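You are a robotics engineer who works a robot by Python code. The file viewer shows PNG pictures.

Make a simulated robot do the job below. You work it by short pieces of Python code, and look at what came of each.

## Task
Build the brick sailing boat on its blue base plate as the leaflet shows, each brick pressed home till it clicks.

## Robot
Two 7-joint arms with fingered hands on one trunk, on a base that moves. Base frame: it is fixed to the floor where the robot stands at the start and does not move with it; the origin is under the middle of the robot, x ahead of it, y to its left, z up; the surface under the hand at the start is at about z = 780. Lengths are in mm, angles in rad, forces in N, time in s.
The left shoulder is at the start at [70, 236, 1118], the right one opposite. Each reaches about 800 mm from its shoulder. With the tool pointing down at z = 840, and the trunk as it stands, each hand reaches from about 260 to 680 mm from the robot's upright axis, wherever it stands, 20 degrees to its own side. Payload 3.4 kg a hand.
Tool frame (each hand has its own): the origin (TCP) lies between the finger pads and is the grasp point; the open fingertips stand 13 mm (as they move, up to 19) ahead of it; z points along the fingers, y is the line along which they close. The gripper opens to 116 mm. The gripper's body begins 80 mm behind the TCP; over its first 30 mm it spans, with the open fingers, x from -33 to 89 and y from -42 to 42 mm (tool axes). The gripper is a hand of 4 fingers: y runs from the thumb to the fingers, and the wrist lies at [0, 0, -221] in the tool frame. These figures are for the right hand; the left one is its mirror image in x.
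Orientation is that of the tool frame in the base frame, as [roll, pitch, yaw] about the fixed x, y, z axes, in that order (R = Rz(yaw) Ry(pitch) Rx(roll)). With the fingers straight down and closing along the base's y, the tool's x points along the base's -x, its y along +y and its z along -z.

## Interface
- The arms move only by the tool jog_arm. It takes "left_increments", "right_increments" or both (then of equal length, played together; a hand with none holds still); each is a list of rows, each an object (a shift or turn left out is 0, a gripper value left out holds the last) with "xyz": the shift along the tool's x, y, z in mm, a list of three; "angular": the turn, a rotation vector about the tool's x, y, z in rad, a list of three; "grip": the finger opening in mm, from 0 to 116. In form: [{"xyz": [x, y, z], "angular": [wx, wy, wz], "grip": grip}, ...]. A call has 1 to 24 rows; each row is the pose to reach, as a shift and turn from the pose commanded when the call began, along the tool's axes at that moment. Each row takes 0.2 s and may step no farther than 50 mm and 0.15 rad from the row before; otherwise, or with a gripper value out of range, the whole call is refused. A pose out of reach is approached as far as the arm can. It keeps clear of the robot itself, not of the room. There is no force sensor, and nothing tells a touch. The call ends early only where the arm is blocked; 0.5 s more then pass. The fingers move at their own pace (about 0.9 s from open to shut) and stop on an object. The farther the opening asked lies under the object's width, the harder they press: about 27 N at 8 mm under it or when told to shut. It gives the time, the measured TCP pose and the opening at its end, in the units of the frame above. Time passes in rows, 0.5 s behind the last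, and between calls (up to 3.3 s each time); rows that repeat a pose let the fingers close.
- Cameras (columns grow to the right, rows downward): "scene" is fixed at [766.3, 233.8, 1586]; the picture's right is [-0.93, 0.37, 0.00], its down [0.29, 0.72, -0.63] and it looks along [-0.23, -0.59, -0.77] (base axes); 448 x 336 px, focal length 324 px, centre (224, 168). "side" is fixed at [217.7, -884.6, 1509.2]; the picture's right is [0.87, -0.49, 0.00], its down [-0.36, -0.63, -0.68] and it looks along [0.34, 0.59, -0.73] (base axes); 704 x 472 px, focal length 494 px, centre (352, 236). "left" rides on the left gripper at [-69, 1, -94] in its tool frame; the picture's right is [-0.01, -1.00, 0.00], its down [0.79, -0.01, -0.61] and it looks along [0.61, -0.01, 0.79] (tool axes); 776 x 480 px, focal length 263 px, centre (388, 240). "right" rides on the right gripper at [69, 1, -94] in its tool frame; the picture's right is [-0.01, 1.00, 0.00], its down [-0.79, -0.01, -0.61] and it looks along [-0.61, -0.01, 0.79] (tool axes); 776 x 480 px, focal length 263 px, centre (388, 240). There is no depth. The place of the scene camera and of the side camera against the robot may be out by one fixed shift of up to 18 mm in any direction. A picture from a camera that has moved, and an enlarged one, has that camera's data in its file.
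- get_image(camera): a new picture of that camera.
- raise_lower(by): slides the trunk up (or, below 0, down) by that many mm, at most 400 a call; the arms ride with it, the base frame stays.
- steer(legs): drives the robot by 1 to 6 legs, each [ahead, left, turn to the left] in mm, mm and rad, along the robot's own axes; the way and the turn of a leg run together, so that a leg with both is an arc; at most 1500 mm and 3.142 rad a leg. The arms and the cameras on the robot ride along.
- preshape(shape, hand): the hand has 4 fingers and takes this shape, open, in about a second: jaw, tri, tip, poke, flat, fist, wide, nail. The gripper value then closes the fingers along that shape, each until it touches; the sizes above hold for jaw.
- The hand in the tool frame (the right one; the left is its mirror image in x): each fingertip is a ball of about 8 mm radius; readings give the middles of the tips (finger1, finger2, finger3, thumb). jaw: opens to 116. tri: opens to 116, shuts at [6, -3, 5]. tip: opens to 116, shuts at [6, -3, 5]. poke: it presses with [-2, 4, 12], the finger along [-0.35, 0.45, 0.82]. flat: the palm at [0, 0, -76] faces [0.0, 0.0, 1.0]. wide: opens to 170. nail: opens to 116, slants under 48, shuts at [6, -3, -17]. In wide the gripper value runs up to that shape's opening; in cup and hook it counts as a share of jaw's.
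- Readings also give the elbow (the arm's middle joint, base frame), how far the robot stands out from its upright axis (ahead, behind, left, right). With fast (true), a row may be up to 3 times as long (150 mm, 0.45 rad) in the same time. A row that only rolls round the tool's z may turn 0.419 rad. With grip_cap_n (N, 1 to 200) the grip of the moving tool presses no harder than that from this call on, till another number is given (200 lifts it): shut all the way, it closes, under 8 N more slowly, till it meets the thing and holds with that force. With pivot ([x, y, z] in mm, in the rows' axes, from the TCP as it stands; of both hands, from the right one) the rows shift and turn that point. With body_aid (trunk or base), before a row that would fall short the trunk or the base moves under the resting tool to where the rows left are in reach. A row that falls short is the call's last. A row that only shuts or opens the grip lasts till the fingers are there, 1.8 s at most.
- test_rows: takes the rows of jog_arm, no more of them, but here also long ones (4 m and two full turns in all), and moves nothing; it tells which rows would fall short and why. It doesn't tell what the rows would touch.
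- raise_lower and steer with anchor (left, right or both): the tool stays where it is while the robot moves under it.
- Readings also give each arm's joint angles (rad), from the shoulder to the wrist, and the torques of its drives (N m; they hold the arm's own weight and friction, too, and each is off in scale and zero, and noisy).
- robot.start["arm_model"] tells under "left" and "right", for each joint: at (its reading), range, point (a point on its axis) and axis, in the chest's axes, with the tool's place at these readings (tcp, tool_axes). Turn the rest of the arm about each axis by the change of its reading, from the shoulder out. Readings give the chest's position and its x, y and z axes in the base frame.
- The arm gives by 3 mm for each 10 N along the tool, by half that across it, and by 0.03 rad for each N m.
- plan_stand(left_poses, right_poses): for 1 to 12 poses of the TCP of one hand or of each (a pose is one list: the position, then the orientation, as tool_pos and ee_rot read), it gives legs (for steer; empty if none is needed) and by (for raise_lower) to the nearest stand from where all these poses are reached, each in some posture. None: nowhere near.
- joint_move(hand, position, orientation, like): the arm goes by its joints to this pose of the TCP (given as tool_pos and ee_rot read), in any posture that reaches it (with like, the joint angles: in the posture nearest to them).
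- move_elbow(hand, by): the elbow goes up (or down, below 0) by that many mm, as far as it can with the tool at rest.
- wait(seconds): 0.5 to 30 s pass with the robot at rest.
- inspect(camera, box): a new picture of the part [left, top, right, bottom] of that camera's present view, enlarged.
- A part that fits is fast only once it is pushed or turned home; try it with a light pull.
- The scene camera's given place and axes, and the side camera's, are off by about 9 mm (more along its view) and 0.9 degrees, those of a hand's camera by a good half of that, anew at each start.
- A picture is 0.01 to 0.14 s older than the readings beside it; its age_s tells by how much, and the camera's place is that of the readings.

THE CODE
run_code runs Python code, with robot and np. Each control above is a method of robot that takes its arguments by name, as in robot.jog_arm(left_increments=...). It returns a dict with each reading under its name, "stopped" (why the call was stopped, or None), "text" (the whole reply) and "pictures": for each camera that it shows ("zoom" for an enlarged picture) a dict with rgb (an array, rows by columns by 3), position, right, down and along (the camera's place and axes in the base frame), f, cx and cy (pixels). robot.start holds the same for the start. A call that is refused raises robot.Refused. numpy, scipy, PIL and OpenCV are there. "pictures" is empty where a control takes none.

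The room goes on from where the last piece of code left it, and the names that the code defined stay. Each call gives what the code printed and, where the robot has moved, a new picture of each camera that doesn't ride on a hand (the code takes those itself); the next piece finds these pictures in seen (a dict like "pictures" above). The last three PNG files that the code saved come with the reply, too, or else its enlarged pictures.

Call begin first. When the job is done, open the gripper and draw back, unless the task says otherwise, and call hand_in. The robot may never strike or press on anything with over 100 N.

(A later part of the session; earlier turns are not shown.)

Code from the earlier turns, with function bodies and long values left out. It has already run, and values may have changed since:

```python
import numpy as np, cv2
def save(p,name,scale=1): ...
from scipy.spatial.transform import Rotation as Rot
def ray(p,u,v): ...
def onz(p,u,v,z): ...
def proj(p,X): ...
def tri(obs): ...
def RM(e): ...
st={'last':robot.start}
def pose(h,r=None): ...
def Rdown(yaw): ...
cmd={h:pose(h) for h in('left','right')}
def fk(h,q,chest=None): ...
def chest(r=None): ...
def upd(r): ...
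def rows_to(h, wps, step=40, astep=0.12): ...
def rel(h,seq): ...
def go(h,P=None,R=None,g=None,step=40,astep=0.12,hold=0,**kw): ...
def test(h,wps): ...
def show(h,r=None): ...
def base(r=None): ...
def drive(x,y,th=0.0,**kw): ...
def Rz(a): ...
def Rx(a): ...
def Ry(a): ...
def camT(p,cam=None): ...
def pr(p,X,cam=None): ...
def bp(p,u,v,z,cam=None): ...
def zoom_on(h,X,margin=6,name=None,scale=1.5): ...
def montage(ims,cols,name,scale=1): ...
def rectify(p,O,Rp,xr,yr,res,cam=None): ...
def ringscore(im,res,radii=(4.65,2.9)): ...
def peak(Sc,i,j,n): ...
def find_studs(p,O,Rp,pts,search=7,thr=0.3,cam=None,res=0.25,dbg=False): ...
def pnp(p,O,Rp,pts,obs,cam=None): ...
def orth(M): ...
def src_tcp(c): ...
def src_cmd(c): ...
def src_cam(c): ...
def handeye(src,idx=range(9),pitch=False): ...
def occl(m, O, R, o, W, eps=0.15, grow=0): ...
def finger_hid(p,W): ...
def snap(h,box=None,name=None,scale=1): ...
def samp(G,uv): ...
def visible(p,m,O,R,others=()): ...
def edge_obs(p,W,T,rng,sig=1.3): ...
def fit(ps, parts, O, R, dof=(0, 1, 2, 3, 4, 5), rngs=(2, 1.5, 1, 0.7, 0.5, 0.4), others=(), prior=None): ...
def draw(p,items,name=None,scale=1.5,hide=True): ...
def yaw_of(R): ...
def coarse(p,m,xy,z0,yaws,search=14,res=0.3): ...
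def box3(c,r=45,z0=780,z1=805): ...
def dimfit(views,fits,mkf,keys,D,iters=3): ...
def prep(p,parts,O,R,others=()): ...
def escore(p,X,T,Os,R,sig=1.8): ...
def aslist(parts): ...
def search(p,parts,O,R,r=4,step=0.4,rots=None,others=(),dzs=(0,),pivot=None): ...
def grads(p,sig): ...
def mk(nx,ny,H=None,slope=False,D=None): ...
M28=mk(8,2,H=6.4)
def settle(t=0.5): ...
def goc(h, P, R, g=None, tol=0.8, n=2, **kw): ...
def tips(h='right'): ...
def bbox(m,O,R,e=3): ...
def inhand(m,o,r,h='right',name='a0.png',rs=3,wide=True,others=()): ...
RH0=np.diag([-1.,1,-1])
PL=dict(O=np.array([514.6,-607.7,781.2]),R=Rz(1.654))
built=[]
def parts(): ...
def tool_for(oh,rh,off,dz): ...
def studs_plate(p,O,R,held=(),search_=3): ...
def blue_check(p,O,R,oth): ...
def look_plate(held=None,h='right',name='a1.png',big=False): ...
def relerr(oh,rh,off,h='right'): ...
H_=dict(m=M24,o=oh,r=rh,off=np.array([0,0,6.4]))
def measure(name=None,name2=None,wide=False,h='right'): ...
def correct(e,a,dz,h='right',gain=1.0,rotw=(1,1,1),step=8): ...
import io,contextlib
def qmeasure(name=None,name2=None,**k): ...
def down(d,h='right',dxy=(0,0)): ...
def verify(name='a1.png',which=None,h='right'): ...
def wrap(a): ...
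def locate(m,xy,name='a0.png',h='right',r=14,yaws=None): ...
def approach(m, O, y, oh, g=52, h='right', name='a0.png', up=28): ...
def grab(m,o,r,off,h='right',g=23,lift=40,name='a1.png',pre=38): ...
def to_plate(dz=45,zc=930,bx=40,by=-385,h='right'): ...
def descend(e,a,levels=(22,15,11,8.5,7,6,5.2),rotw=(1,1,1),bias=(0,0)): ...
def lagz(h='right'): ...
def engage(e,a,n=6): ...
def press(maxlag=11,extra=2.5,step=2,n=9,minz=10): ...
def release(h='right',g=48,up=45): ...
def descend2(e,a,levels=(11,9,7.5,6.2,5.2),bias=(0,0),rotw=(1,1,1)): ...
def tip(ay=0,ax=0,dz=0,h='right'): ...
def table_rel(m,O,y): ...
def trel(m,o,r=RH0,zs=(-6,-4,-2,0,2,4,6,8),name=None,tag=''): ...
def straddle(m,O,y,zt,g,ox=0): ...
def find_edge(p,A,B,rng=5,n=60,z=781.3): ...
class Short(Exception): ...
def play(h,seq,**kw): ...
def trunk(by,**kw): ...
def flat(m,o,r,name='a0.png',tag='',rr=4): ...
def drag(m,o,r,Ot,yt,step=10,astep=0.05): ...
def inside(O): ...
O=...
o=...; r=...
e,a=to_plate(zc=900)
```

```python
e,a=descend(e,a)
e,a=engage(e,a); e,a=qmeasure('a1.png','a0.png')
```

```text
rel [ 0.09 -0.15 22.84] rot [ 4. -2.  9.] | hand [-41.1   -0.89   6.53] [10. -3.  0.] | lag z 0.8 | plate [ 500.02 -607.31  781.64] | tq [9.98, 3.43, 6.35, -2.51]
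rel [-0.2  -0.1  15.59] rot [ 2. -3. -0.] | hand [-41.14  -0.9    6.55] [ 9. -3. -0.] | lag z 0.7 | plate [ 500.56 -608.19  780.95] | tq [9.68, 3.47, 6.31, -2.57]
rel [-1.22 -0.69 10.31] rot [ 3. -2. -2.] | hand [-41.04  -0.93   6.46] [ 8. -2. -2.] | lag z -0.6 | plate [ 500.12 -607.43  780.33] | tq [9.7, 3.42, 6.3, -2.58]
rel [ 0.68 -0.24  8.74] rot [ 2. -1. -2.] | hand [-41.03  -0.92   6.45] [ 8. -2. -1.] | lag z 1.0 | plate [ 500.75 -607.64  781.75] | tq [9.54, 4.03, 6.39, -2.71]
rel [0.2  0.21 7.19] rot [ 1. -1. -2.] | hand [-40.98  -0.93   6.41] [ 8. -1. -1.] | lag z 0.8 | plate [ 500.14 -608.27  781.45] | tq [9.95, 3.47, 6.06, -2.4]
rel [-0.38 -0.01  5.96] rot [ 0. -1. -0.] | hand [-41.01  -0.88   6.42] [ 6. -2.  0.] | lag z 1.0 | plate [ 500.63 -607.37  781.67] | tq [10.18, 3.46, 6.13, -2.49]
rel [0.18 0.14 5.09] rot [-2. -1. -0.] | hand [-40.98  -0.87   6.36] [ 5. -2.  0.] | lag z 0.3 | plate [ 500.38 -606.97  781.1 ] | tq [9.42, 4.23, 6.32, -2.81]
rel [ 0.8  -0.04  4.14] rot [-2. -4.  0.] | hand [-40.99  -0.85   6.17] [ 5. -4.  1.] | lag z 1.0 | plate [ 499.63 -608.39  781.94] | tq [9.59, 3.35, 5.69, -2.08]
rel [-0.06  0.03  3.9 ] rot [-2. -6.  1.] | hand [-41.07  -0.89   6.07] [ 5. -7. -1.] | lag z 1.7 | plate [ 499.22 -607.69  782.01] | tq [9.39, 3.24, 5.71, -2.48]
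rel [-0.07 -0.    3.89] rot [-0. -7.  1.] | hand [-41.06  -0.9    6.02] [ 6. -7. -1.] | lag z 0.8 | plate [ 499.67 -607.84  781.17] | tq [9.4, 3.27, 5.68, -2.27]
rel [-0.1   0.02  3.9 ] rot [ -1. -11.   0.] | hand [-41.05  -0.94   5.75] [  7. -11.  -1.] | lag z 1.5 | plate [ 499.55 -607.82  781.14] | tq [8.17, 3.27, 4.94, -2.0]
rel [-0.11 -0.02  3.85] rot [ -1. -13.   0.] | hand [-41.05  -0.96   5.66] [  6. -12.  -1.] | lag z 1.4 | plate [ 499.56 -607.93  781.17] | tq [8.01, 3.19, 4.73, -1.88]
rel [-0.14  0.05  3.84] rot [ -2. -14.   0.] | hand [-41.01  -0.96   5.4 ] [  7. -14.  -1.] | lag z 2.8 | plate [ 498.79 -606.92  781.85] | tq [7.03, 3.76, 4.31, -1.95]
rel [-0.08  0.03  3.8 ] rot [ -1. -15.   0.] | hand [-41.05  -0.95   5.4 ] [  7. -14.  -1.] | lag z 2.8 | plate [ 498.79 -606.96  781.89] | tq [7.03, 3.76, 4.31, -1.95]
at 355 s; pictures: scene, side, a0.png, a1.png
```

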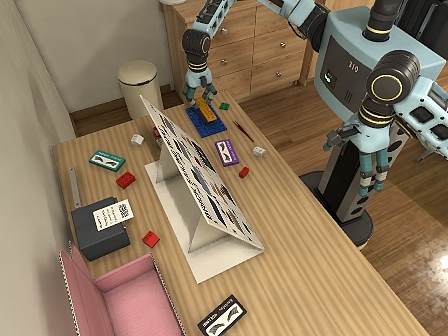

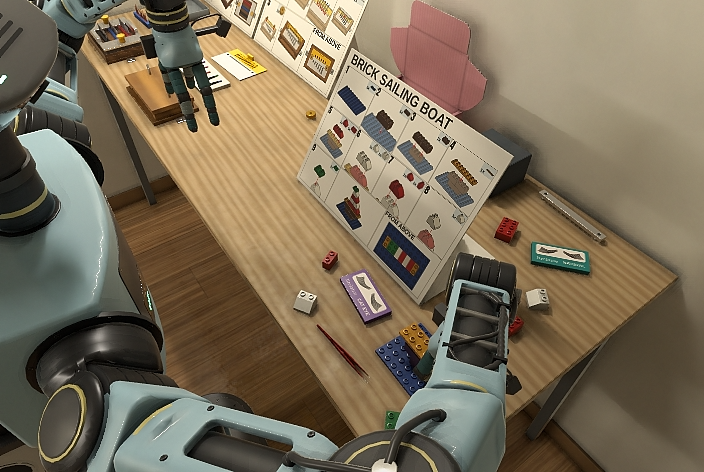

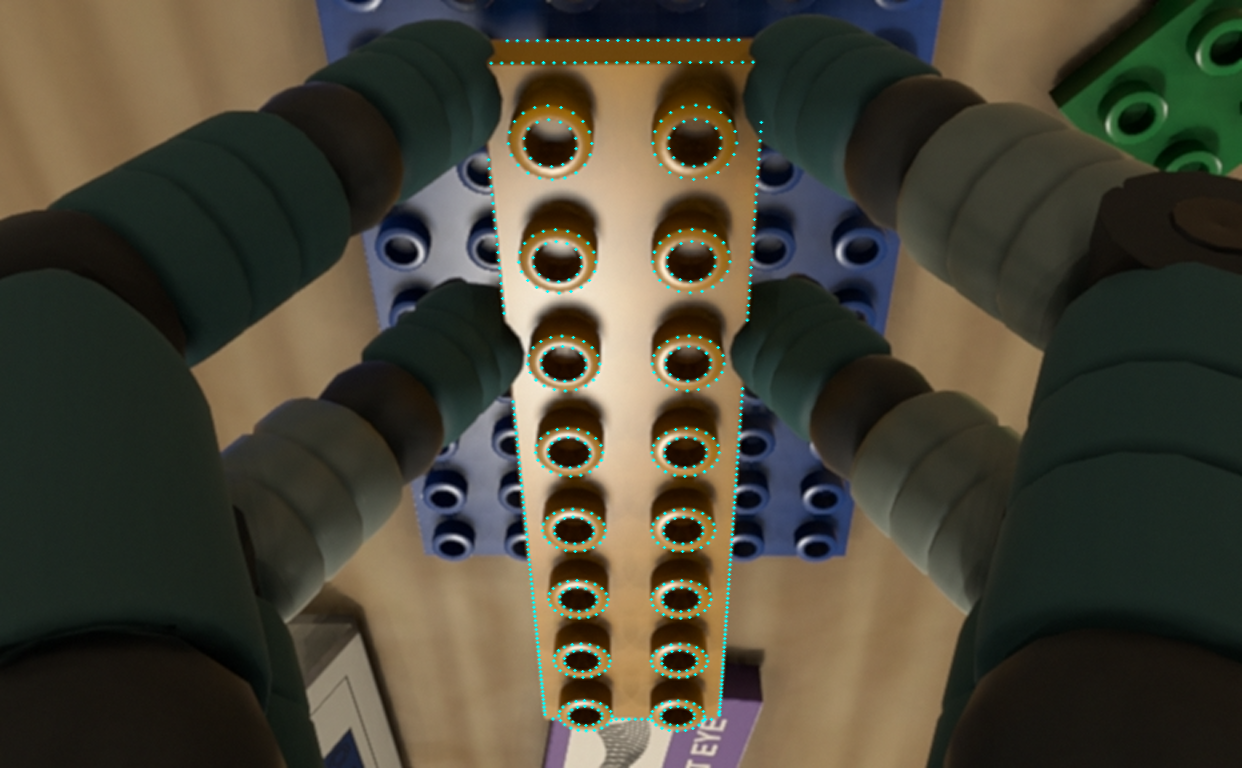

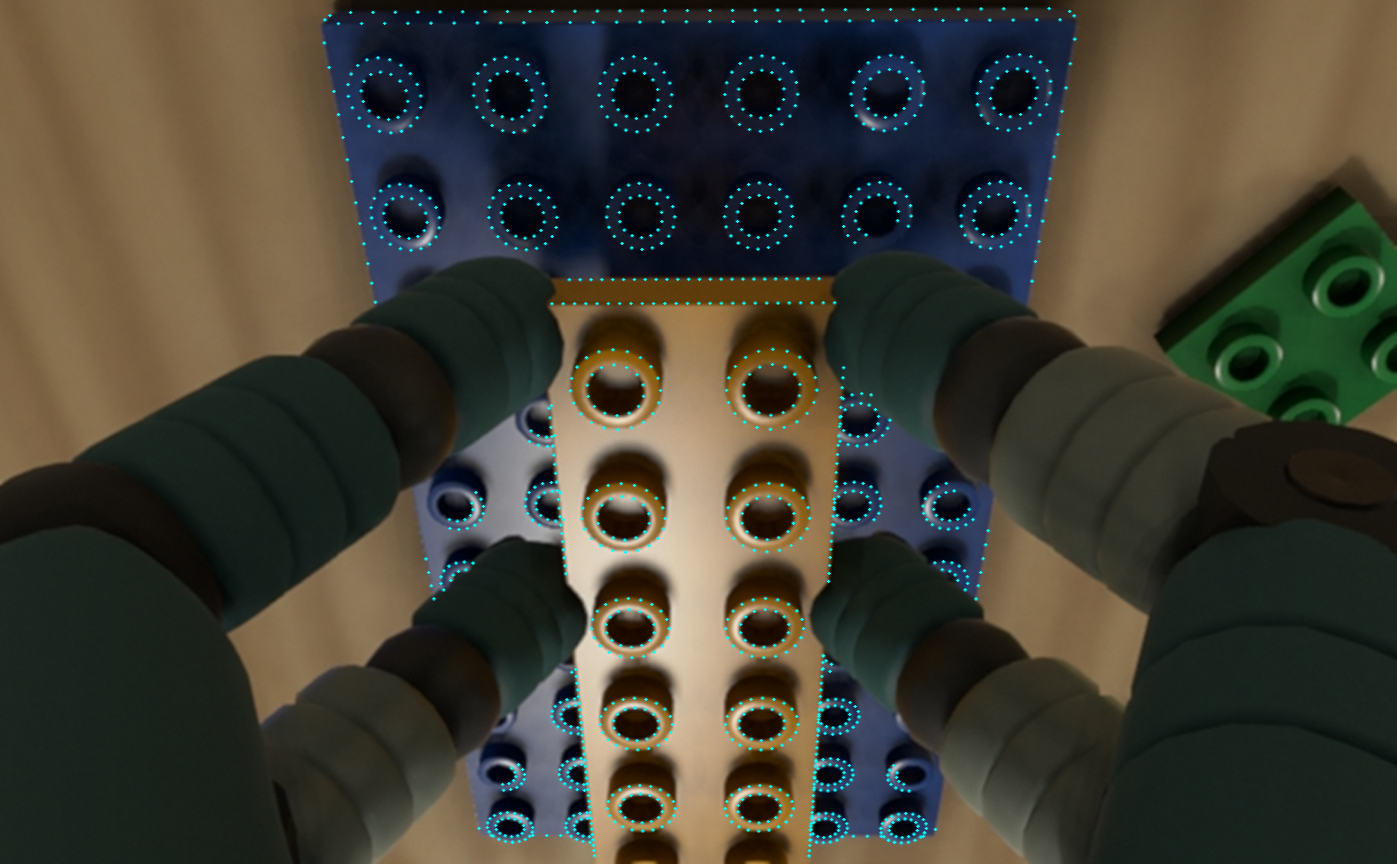

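```python
tip(ay=0.012,dz=-1.8); e,a=qmeasure()
go('right',g=46,hold=1); go('right',cmd['right'][0]+[0,0,30],step=10,hold=1)
def loose(name='a1.png',m=None,off=None,start=None,pr_=True):
    # pose of the last laid, not yet pressed part against the plate
    m=m or H_['m']; off=H_['off'] if off is None else off
    e0=H_.get('e',np.array([0,0,3.4])); a0=H_.get('a',np.zeros(3))
    P,Rt=pose('right'); O,R=PL['O'],PL['R']; Ob=O+R@(off+e0); Rb=R@Rot.from_rotvec(a0).as_matrix()
    b=io.StringIO()
    with contextlib.redirect_stdout(b): p=look_plate((m,Rt.T@(Ob-P),Rt.T@Rb),name=None)
    if '!!!' in b.getvalue(): print(b.getvalue())
    O,R=PL['O'],PL['R']; Ob=O+R@(off+e0); Rb=R@Rot.from_rotvec(a0).as_matrix(); q=zoom_on('right',bbox(m,Ob,Rb),margin=3)
    oth=[(m2,O+R@o2,R@r2) for m2,o2,r2 in built]
    Ob,Rb,s=search(q,m,Ob,Rb,r=0.5,step=0.5,dzs=np.arange(-4,2.1,0.5),rots=[Ry(t) for t in(-.03,-.015,0,.015,.03)],others=oth)
    Ob,Rb,info=fit(q,m,Ob,Rb,rngs=(.8,.6,.5,.4),others=oth)
    e=R.T@(Ob-O)-off; a=Rot.from_matrix(R.T@Rb).as_rotvec(); H_['e']=e; H_['a']=a
    t=np.array(st['last']['right_fingertips']); tp=(P+t@Rt.T-O)@R
    print('part',e,'rot',np.round(a*1000),'inl',info['inl'],'| tips x',tp[:,0].round(1),'y',tp[:,1].round(1),'z',(tp[:,2]-off[2]-m['H']).round(1),'| lag %.1f'%lagz(),'tq',st['last']['right_joint torques'][:3])
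    if name: draw(q,[(m,Ob,Rb)],name,1.6)
    return e,a
def tcp_to(xyz,g=None,step=10,rot=np.eye(3)):
    # TCP to a point of the plate frame, corrected by the present reading
    P,Rm=pose('right'); Rw=PL['R']@rot@RH0.T; dR=Rw@Rm.T
    return go('right',cmd['right'][0]+(PL['O']+PL['R']@np.array(xyz,float)-P),orth(dR@cmd['right'][1]),g=g,step=step,hold=1)
H_['e']=np.array([0,0,3.4]); H_['a']=np.zeros(3)
e,a=loose()
tcp_to([0,0,44.8+6.4+3.4+4.5+13+14],g=0); go('right',hold=2); tips(); e,a=loose()
```

```text
rel [-0.05  0.04  3.77] rot [ -1. -16.   1.] | hand [-41.12  -0.96   5.39] [  3. -21.  -2.] | lag z 0.7 | plate [ 498.64 -607.1   781.91] | tq [9.16, 3.5, 5.16, -2.04]
part [-0.07  0.07  3.83] rot [  0. -16.  -0.] inl 0.65 | tips x [-61.1 -22.7 -21.9 -59.2] y [ 30.6  31.2 -29.8 -30.8] z [28.5 28.4 28.1 29.5] | lag -0.5 tq [9.77, 4.42, 6.56]
   tips [[19.7, 9.5, 5.0], [-18.6, 11.1, 5.0], [-19.5, -4.1, 5.1], [17.8, -3.8, 4.4]] open 0.0
part [-0.4   0.19  4.31] rot [  4. -14.  -0.] inl 0.56 | tips x [-21.   17.3  18.1 -19.2] y [ 9.7 11.2 -4.1 -3.6] z [28.7 28.4 28.4 29.3] | lag -1.3 tq [10.05, 3.29, 6.22]
at 361 s; pictures: scene, side, a1.png
```

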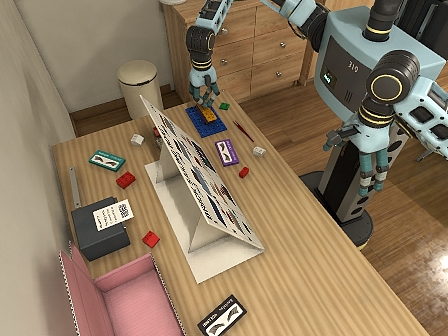

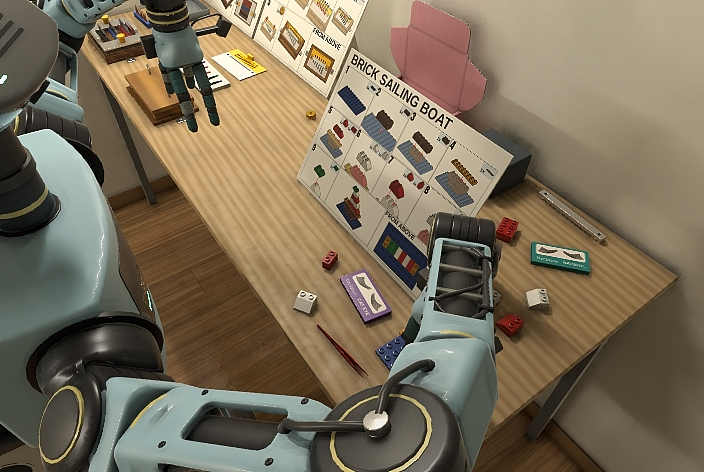

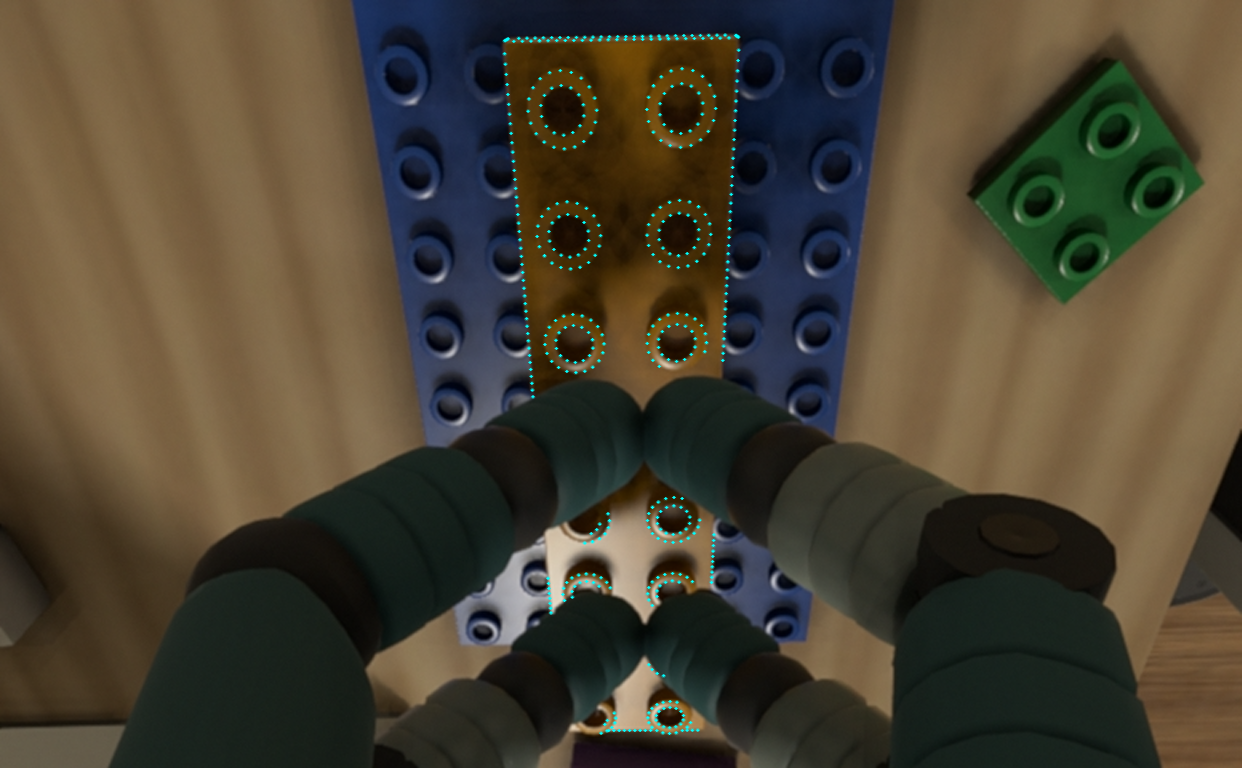

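```python
go('right',cmd['right'][0]+PL['R']@[1.5,-3.2,-10],step=4,hold=1); e,a=loose(name=None); st['lag0']=lagz()
for i in range(8):
    down(2); e,a=loose()
    if e[2]<0.5 or lagz()-st['lag0']>9 or np.hypot(*e[:2])>1.2: break
```

```text
part [-0.57  0.09  4.6 ] rot [ -0. -17.   1.] inl 0.53 | tips x [-17.1  20.4  20.4 -17.2] y [ 3.5  3.2 -6.9 -5.4] z [20.  20.5 20.1 21.9] | lag -0.4 tq [9.83, 3.06, 6.12]
part [-0.54  0.19  4.64] rot [  2. -15.   1.] inl 0.52 | tips x [-16.8  20.7  20.7 -16.9] y [ 2.4  2.1 -8.  -6.5] z [18.4 18.9 18.6 20.4] | lag 0.7 tq [9.82, 3.49, 6.42]
part [-0.53  0.12  4.51] rot [  3. -16.   1.] inl 0.53 | tips x [-16.9  20.6  20.5 -17.1] y [ 2.   1.7 -8.4 -6.9] z [16.2 16.8 16.4 18.2] | lag -0.4 tq [9.52, 3.09, 6.03]
part [-0.41  0.13  4.2 ] rot [11. -2.  1.] inl 0.54 | tips x [-16.   21.5  21.4 -16.1] y [ 2.7  2.4 -7.8 -6.2] z [15.2 15.8 15.5 17.2] | lag 1.0 tq [8.06, 3.45, 4.93]
part [-0.32  0.06  3.96] rot [24.  3.  1.] inl 0.53 | tips x [-16.   21.5  20.9 -16.1] y [ 1.9  1.6 -7.7 -7. ] z [14.5 15.2 15.  16.5] | lag 2.2 tq [7.26, 3.62, 4.29]
part [-0.36  0.06  4.01] rot [55. 11. -0.] inl 0.53 | tips x [-15.9  21.6  20.9 -14.9] y [ 1.4  1.2 -8.1 -6.8] z [14.  14.7 14.5 15.5] | lag 3.7 tq [6.27, 3.56, 3.4]
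part [-0.28 -0.04  3.83] rot [65. 13. -0.] inl 0.54 | tips x [-15.8  21.7  21.  -15.4] y [ 1.3  1.  -8.3 -7.1] z [13.8 14.4 14.3 15.8] | lag 4.6 tq [5.11, 3.79, 2.78]
part [-0.34  0.06  3.47] rot [89. 14. -0.] inl 0.53 | tips x [-15.9  21.6  21.  -15.5] y [ 1.1  0.8 -8.5 -7.3] z [13.1 13.7 13.6 15.1] | lag 7.9 tq [3.82, 3.38, 1.41]
part [-0.31  0.09  2.92] rot [112.  10.  -2.] inl 0.52 | tips x [-15.9  21.6  20.9 -15.6] y [ 0.9  0.7 -8.6 -7.5] z [12.5 13.1 13.  14.5] | lag 8.0 tq [2.56, 3.58, 0.65]
at 368 s; pictures: scene, side, a1.png
```

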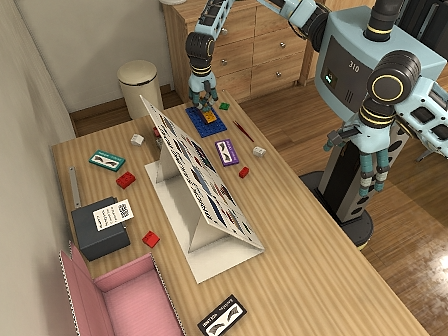

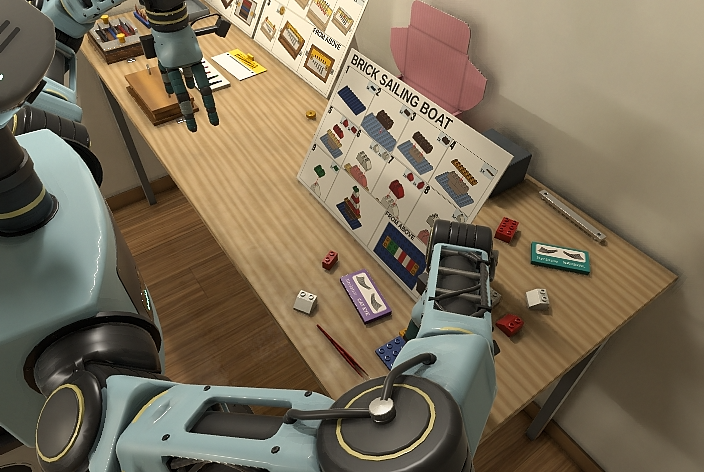

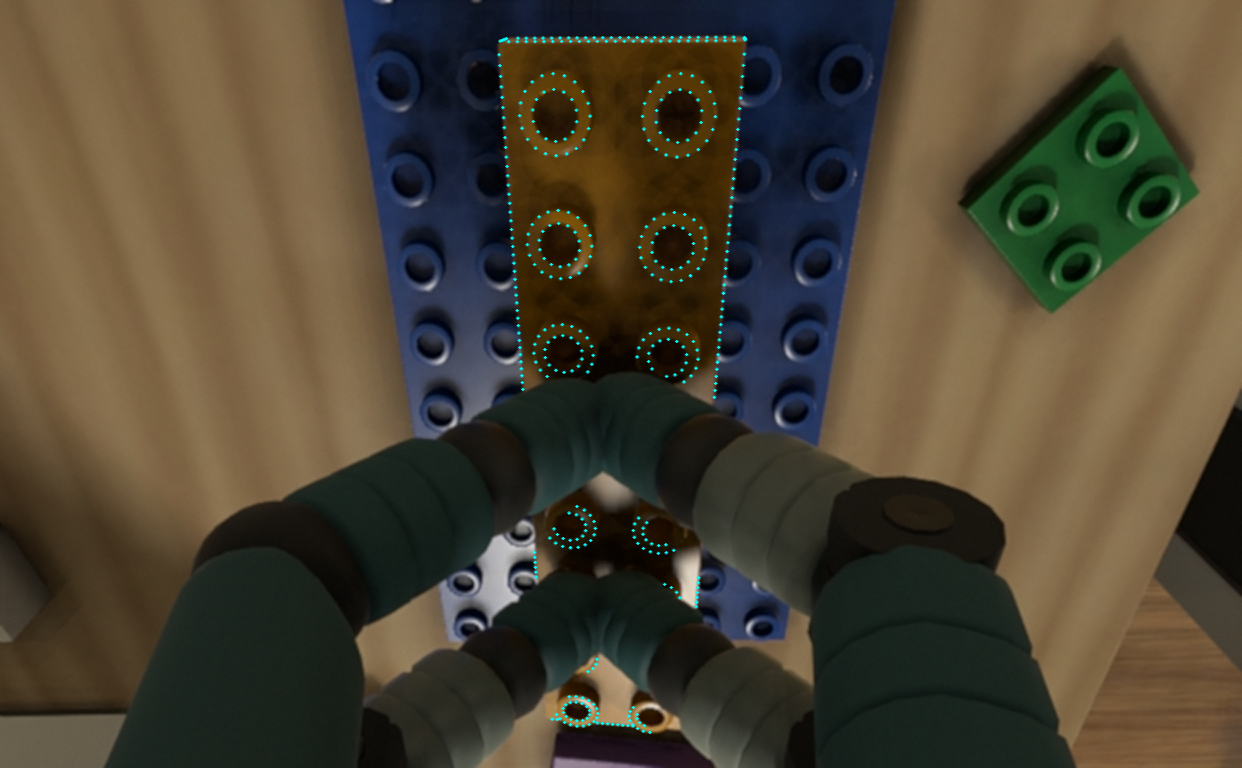

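```python
go('right',cmd['right'][0]+[0,0,18],step=4,hold=1); e,a=loose(name=None)
go('right',g=4,hold=4); settle(1); tips(); e,a=loose()
def tipsP():
    P,Rt=pose('right'); t=np.array(st['last']['right_fingertips']); return (P+t@Rt.T-PL['O'])@PL['R']
tp=tipsP(); go('right',cmd['right'][0]-PL['R']@[tp[:,0].mean(),tp[:,1].mean()-1.5,2],hold=1); e,a=loose()
```

```text
part [-0.26  0.22  2.97] rot [120.  13.  -2.] inl 0.59 | tips x [-17.3  20.2  19.6 -16.9] y [ 1.8  1.7 -7.6 -6.6] z [22.3 22.8 22.7 24.3] | lag -0.7 tq [10.5, 2.68, 6.14]
   tips [[19.6, 10.1, 5.6], [-18.9, 10.4, 4.7], [-18.7, -10.7, 4.3], [17.5, -10.2, 4.0]] open 4.3
part [-0.27  0.2   2.85] rot [115.  11.  -1.] inl 0.57 | tips x [-18.4  20.1  19.9 -16.3] y [  6.5   6.8 -14.3 -13.8] z [21.5 22.2 22.7 23.2] | lag -0.6 tq [10.06, 3.05, 6.16]
part [-0.36  0.22  3.1 ] rot [120.  14.  -2.] inl 0.52 | tips x [-19.4  19.1  18.9 -17.3] y [ 10.7  10.9 -10.2  -9.6] z [20.1 20.8 21.3 21.8] | lag -0.5 tq [10.1, 2.98, 6.02]
at 373 s; pictures: scene, side, a1.png
```

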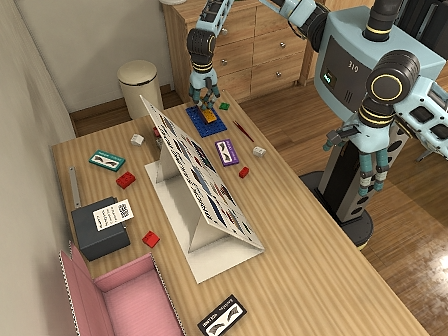

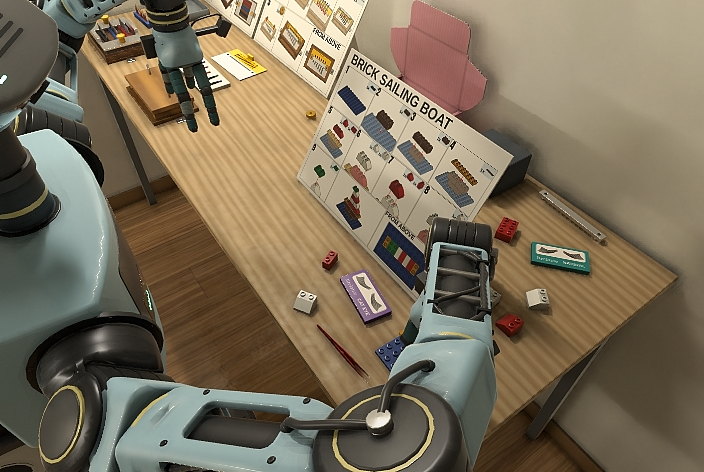

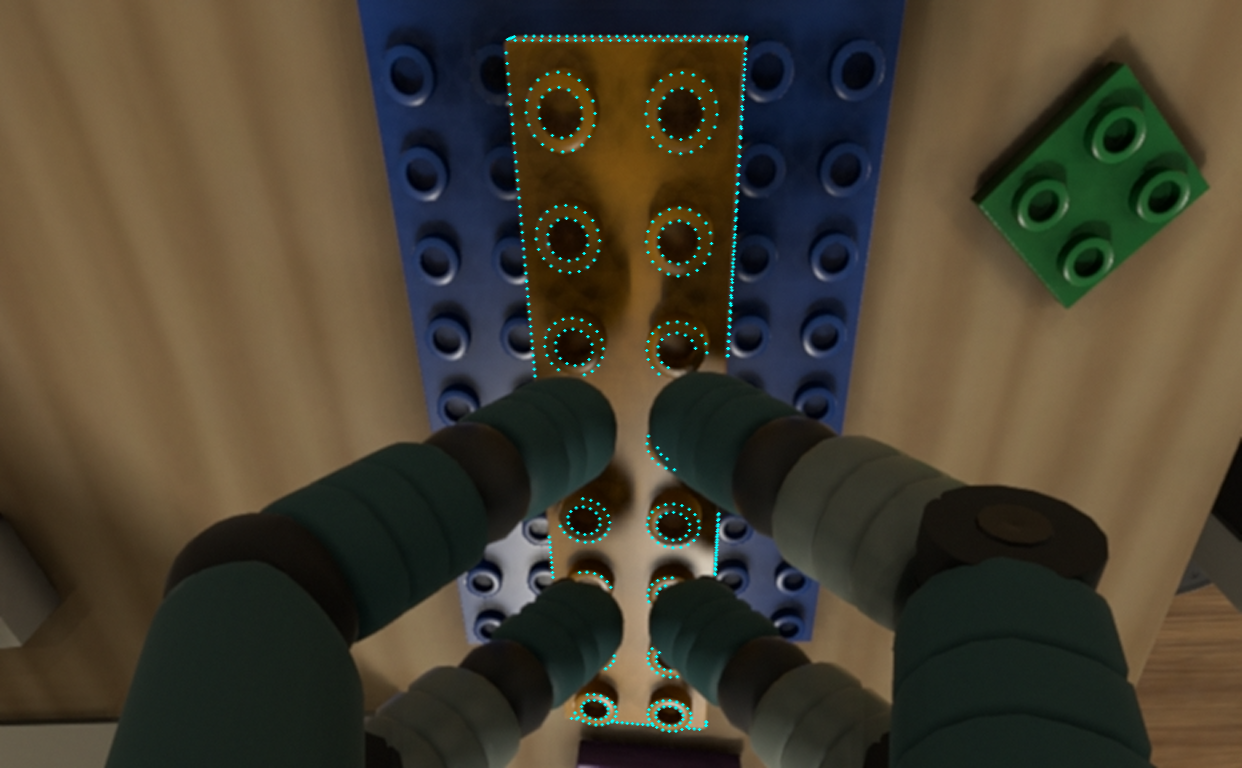

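```python
down(3); st['lag0']=lagz()
for i in range(10):
    down(2); e,a=loose()
    if e[2]<0.6 or lagz()-st['lag0']>13 or np.hypot(*e[:2])>1.2 or abs(a[0])>0.15: break
```

```text
part [-0.38  0.2   3.12] rot [124.  17.  -3.] inl 0.51 | tips x [-18.3  20.2  20.  -16.2] y [11.  11.2 -9.9 -9.3] z [14.6 15.3 15.7 16.3] | lag -0.9 tq [9.45, 3.47, 5.96]
part [-0.33  0.17  2.99] rot [120.  16.  -3.] inl 0.53 | tips x [-18.7  19.8  19.7 -16.5] y [11.3 11.6 -9.4 -9. ] z [13.  13.7 14.1 14.6] | lag 0.5 tq [9.35, 2.71, 5.94]
part [-0.25  0.16  2.83] rot [124.  15.  -3.] inl 0.52 | tips x [-18.7  19.8  19.6 -16.6] y [11.4 11.7 -9.4 -8.9] z [12.4 13.1 13.5 14. ] | lag 2.0 tq [8.0, 3.57, 4.83]
part [-0.26  0.14  2.92] rot [125.  16.  -3.] inl 0.52 | tips x [-18.3  19.8  20.9 -17.4] y [11.5 11.8 -8.6 -8.4] z [12.2 13.5 13.6 14.1] | lag 2.8 tq [7.2, 3.12, 3.86]
part [-0.28  0.16  3.06] rot [121.  14.  -4.] inl 0.51 | tips x [-18.3  20.3  21.  -17.3] y [11.5 11.8 -8.6 -8.6] z [12.3 12.8 13.7 13.5] | lag 4.8 tq [4.08, 3.75, 2.24]
part [-0.27  0.22  2.97] rot [123.  14.  -3.] inl 0.5 | tips x [-18.3  20.3  21.  -17.3] y [11.7 12.1 -8.3 -8.4] z [12.3 12.9 13.8 13.5] | lag 6.9 tq [3.6, 3.76, 1.72]
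part [-0.28  0.27  2.57] rot [129.   7.  -2.] inl 0.47 | tips x [-18.4  20.2  20.8 -17.7] y [11.7 12.2 -8.3 -8.8] z [11.7 13.3 13.2 13.3] | lag 8.3 tq [2.19, 4.02, 0.5]
part [-0.29  0.19  2.64] rot [131.  10.  -3.] inl 0.5 | tips x [-18.4  20.2  20.9 -17.7] y [11.5 12.  -8.5 -9. ] z [11.7 13.4 13.4 13.3] | lag 10.3 tq [0.63, 3.58, -0.3]
part [-0.29  0.2   2.56] rot [132.   9.  -3.] inl 0.52 | tips x [-18.4  20.2  20.4 -18. ] y [11.5 11.9 -8.  -8.8] z [11.5 13.3 12.4 12.6] | lag 12.3 tq [-0.72, 4.16, -1.27]
part [-0.22  0.21  2.4 ] rot [132.   8.  -3.] inl 0.49 | tips x [-18.4  20.2  20.4 -18. ] y [11.8 12.3 -7.7 -8.5] z [11.5 13.1 12.3 12.7] | lag 14.6 tq [-3.53, 3.47, -3.91]
at 382 s; pictures: scene, side, a1.png
```

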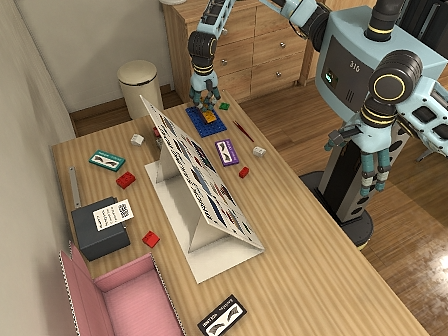

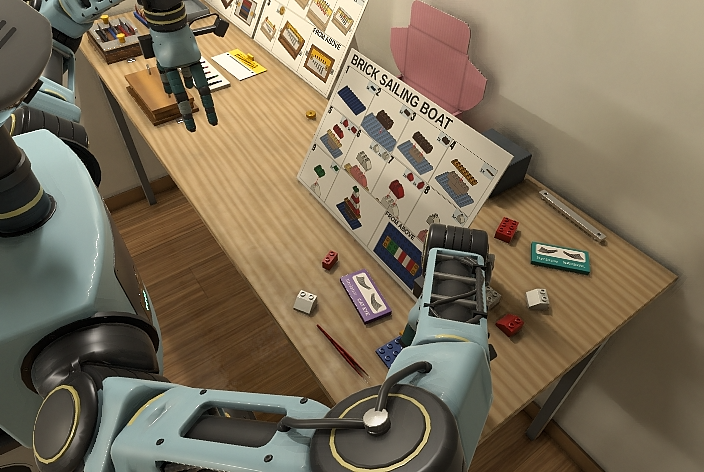

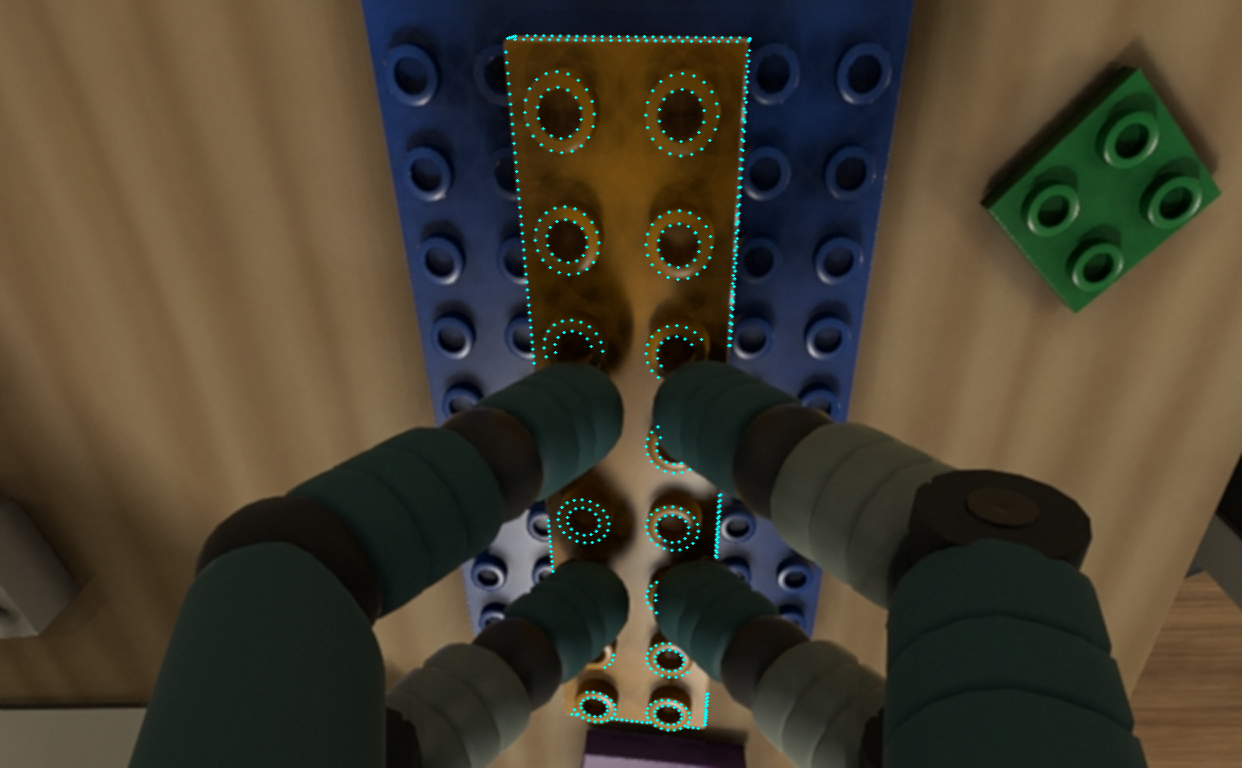

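```python
go('right',cmd['right'][0]+[0,0,30],step=5,hold=1); go('right',g=60); e,a=loose(name=None)
go('right',cmd['right'][0]+[0,0,25],step=10)
def side_look(name='a0.png',d=95,z=55,pitch=0.35,sgn=1,x=0,ctr=(0,0,40),half=(75,20,35)):
    Rw=PL['R']@Rz(-sgn*np.pi/2)@RH0.T@Ry(-pitch)
    P=PL['O']+PL['R']@[x,sgn*d,z]
    go('right',[P[0],P[1],max(P[2],cmd['right'][0][2])],Rw); go('right',P,Rw,hold=1); show('right')
    B=PL['O']+(np.array(ctr)+np.array([[i*half[0],j*half[1],k*half[2]] for i in(-1,1) for j in(-1,1) for k in(-1,1)]))@PL['R'].T
    return zoom_on('right',B,margin=0,name=name,scale=1.8)
Rw=PL['R']@Rz(-np.pi/2)@RH0.T@Ry(-0.35); print(Rw)
test('right',[(PL['O']+PL['R']@[0,70,120],Rw),(PL['O']+PL['R']@[0,70,60],Rw)])
```

```text
part [-0.19  0.15  2.13] rot [109.   2.  -3.] inl 0.6 | tips x [-18.7  19.6  19.1 -19.6] y [ 41.2  39.5 -34.7 -35.2] z [27.1 27.  27.1 27.2] | lag -0.5 tq [9.81, 3.34, 6.09]
[[-0.94 -0.08  0.34]
 [-0.07  1.    0.02]
 [-0.34 -0.   -0.94]]
every row is in reach
right fingertips at the last pose, as now bent (base frame): [[411.0, -575.0, 829.0], [447.0, -572.0, 842.0], [453.0, -648.0, 843.0], [417.0, -651.0, 830.0]]
at 386 s; pictures: scene, side, 764_zoom.png, 765_zoom.png
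```

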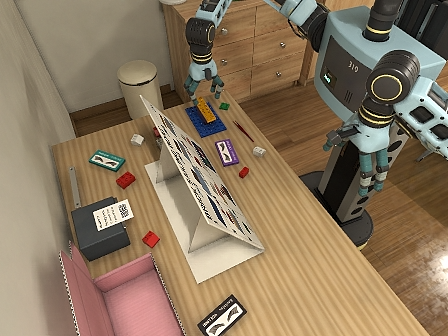

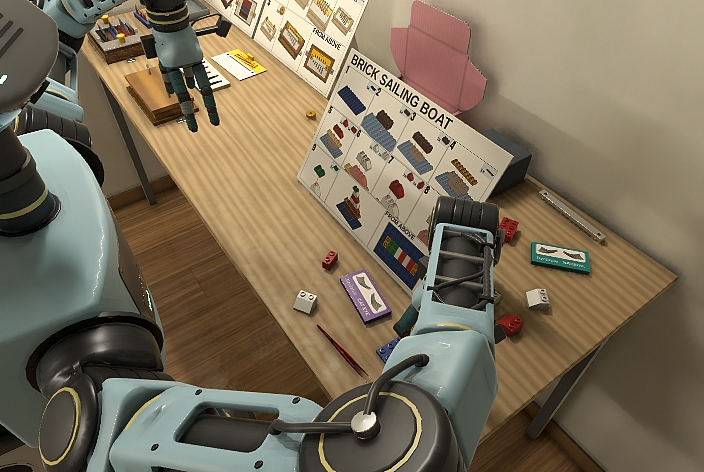

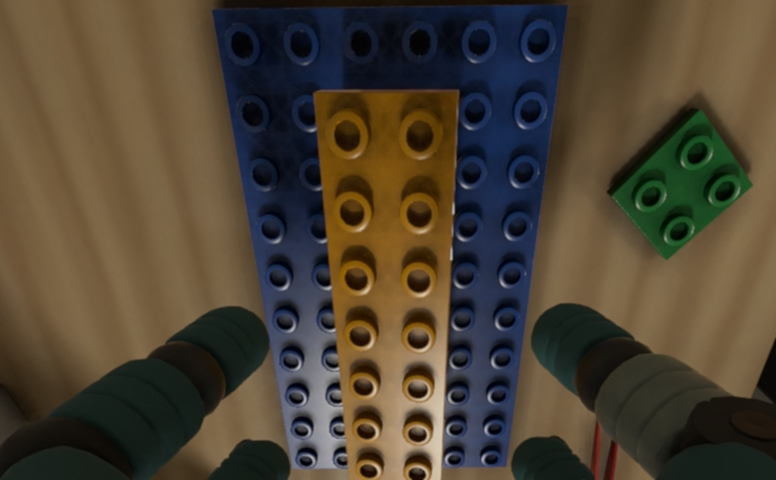

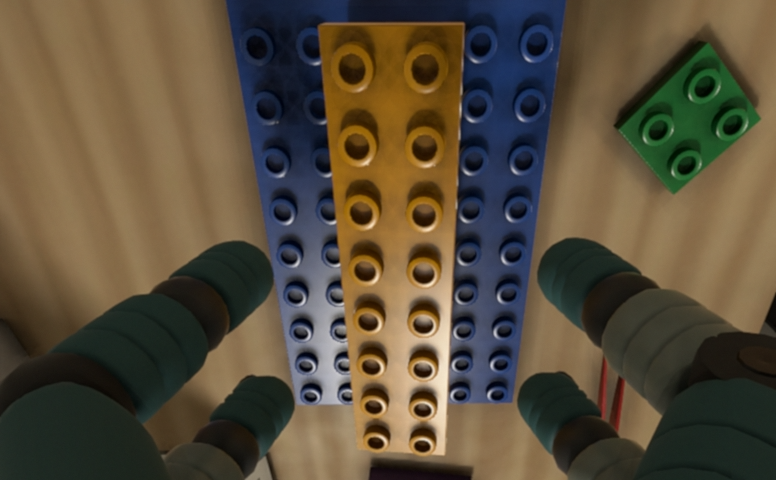

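```python
go('right',g=116)
p=side_look(d=70,z=62)
draw(p,[(m,PL['O']+PL['R']@a_,PL['R']@b_) for m,a_,b_ in parts()],'a1.png',1.8)
```

```text
right P [ 429.6 -614.   846.2] e [3.141, 0.35, -3.064] open 115.0 dP(meas-cmd) [ 0.01 -1.14  3.49] dR mrad [ 1.82 -1.04  2.59] 
   q [-0.583, 1.955, 0.501, 2.478, 1.346, -1.084, -0.422] elb [192.5, -862.9, 1145.5]
at 391 s; pictures: scene, side, a0.png, a1.png
```

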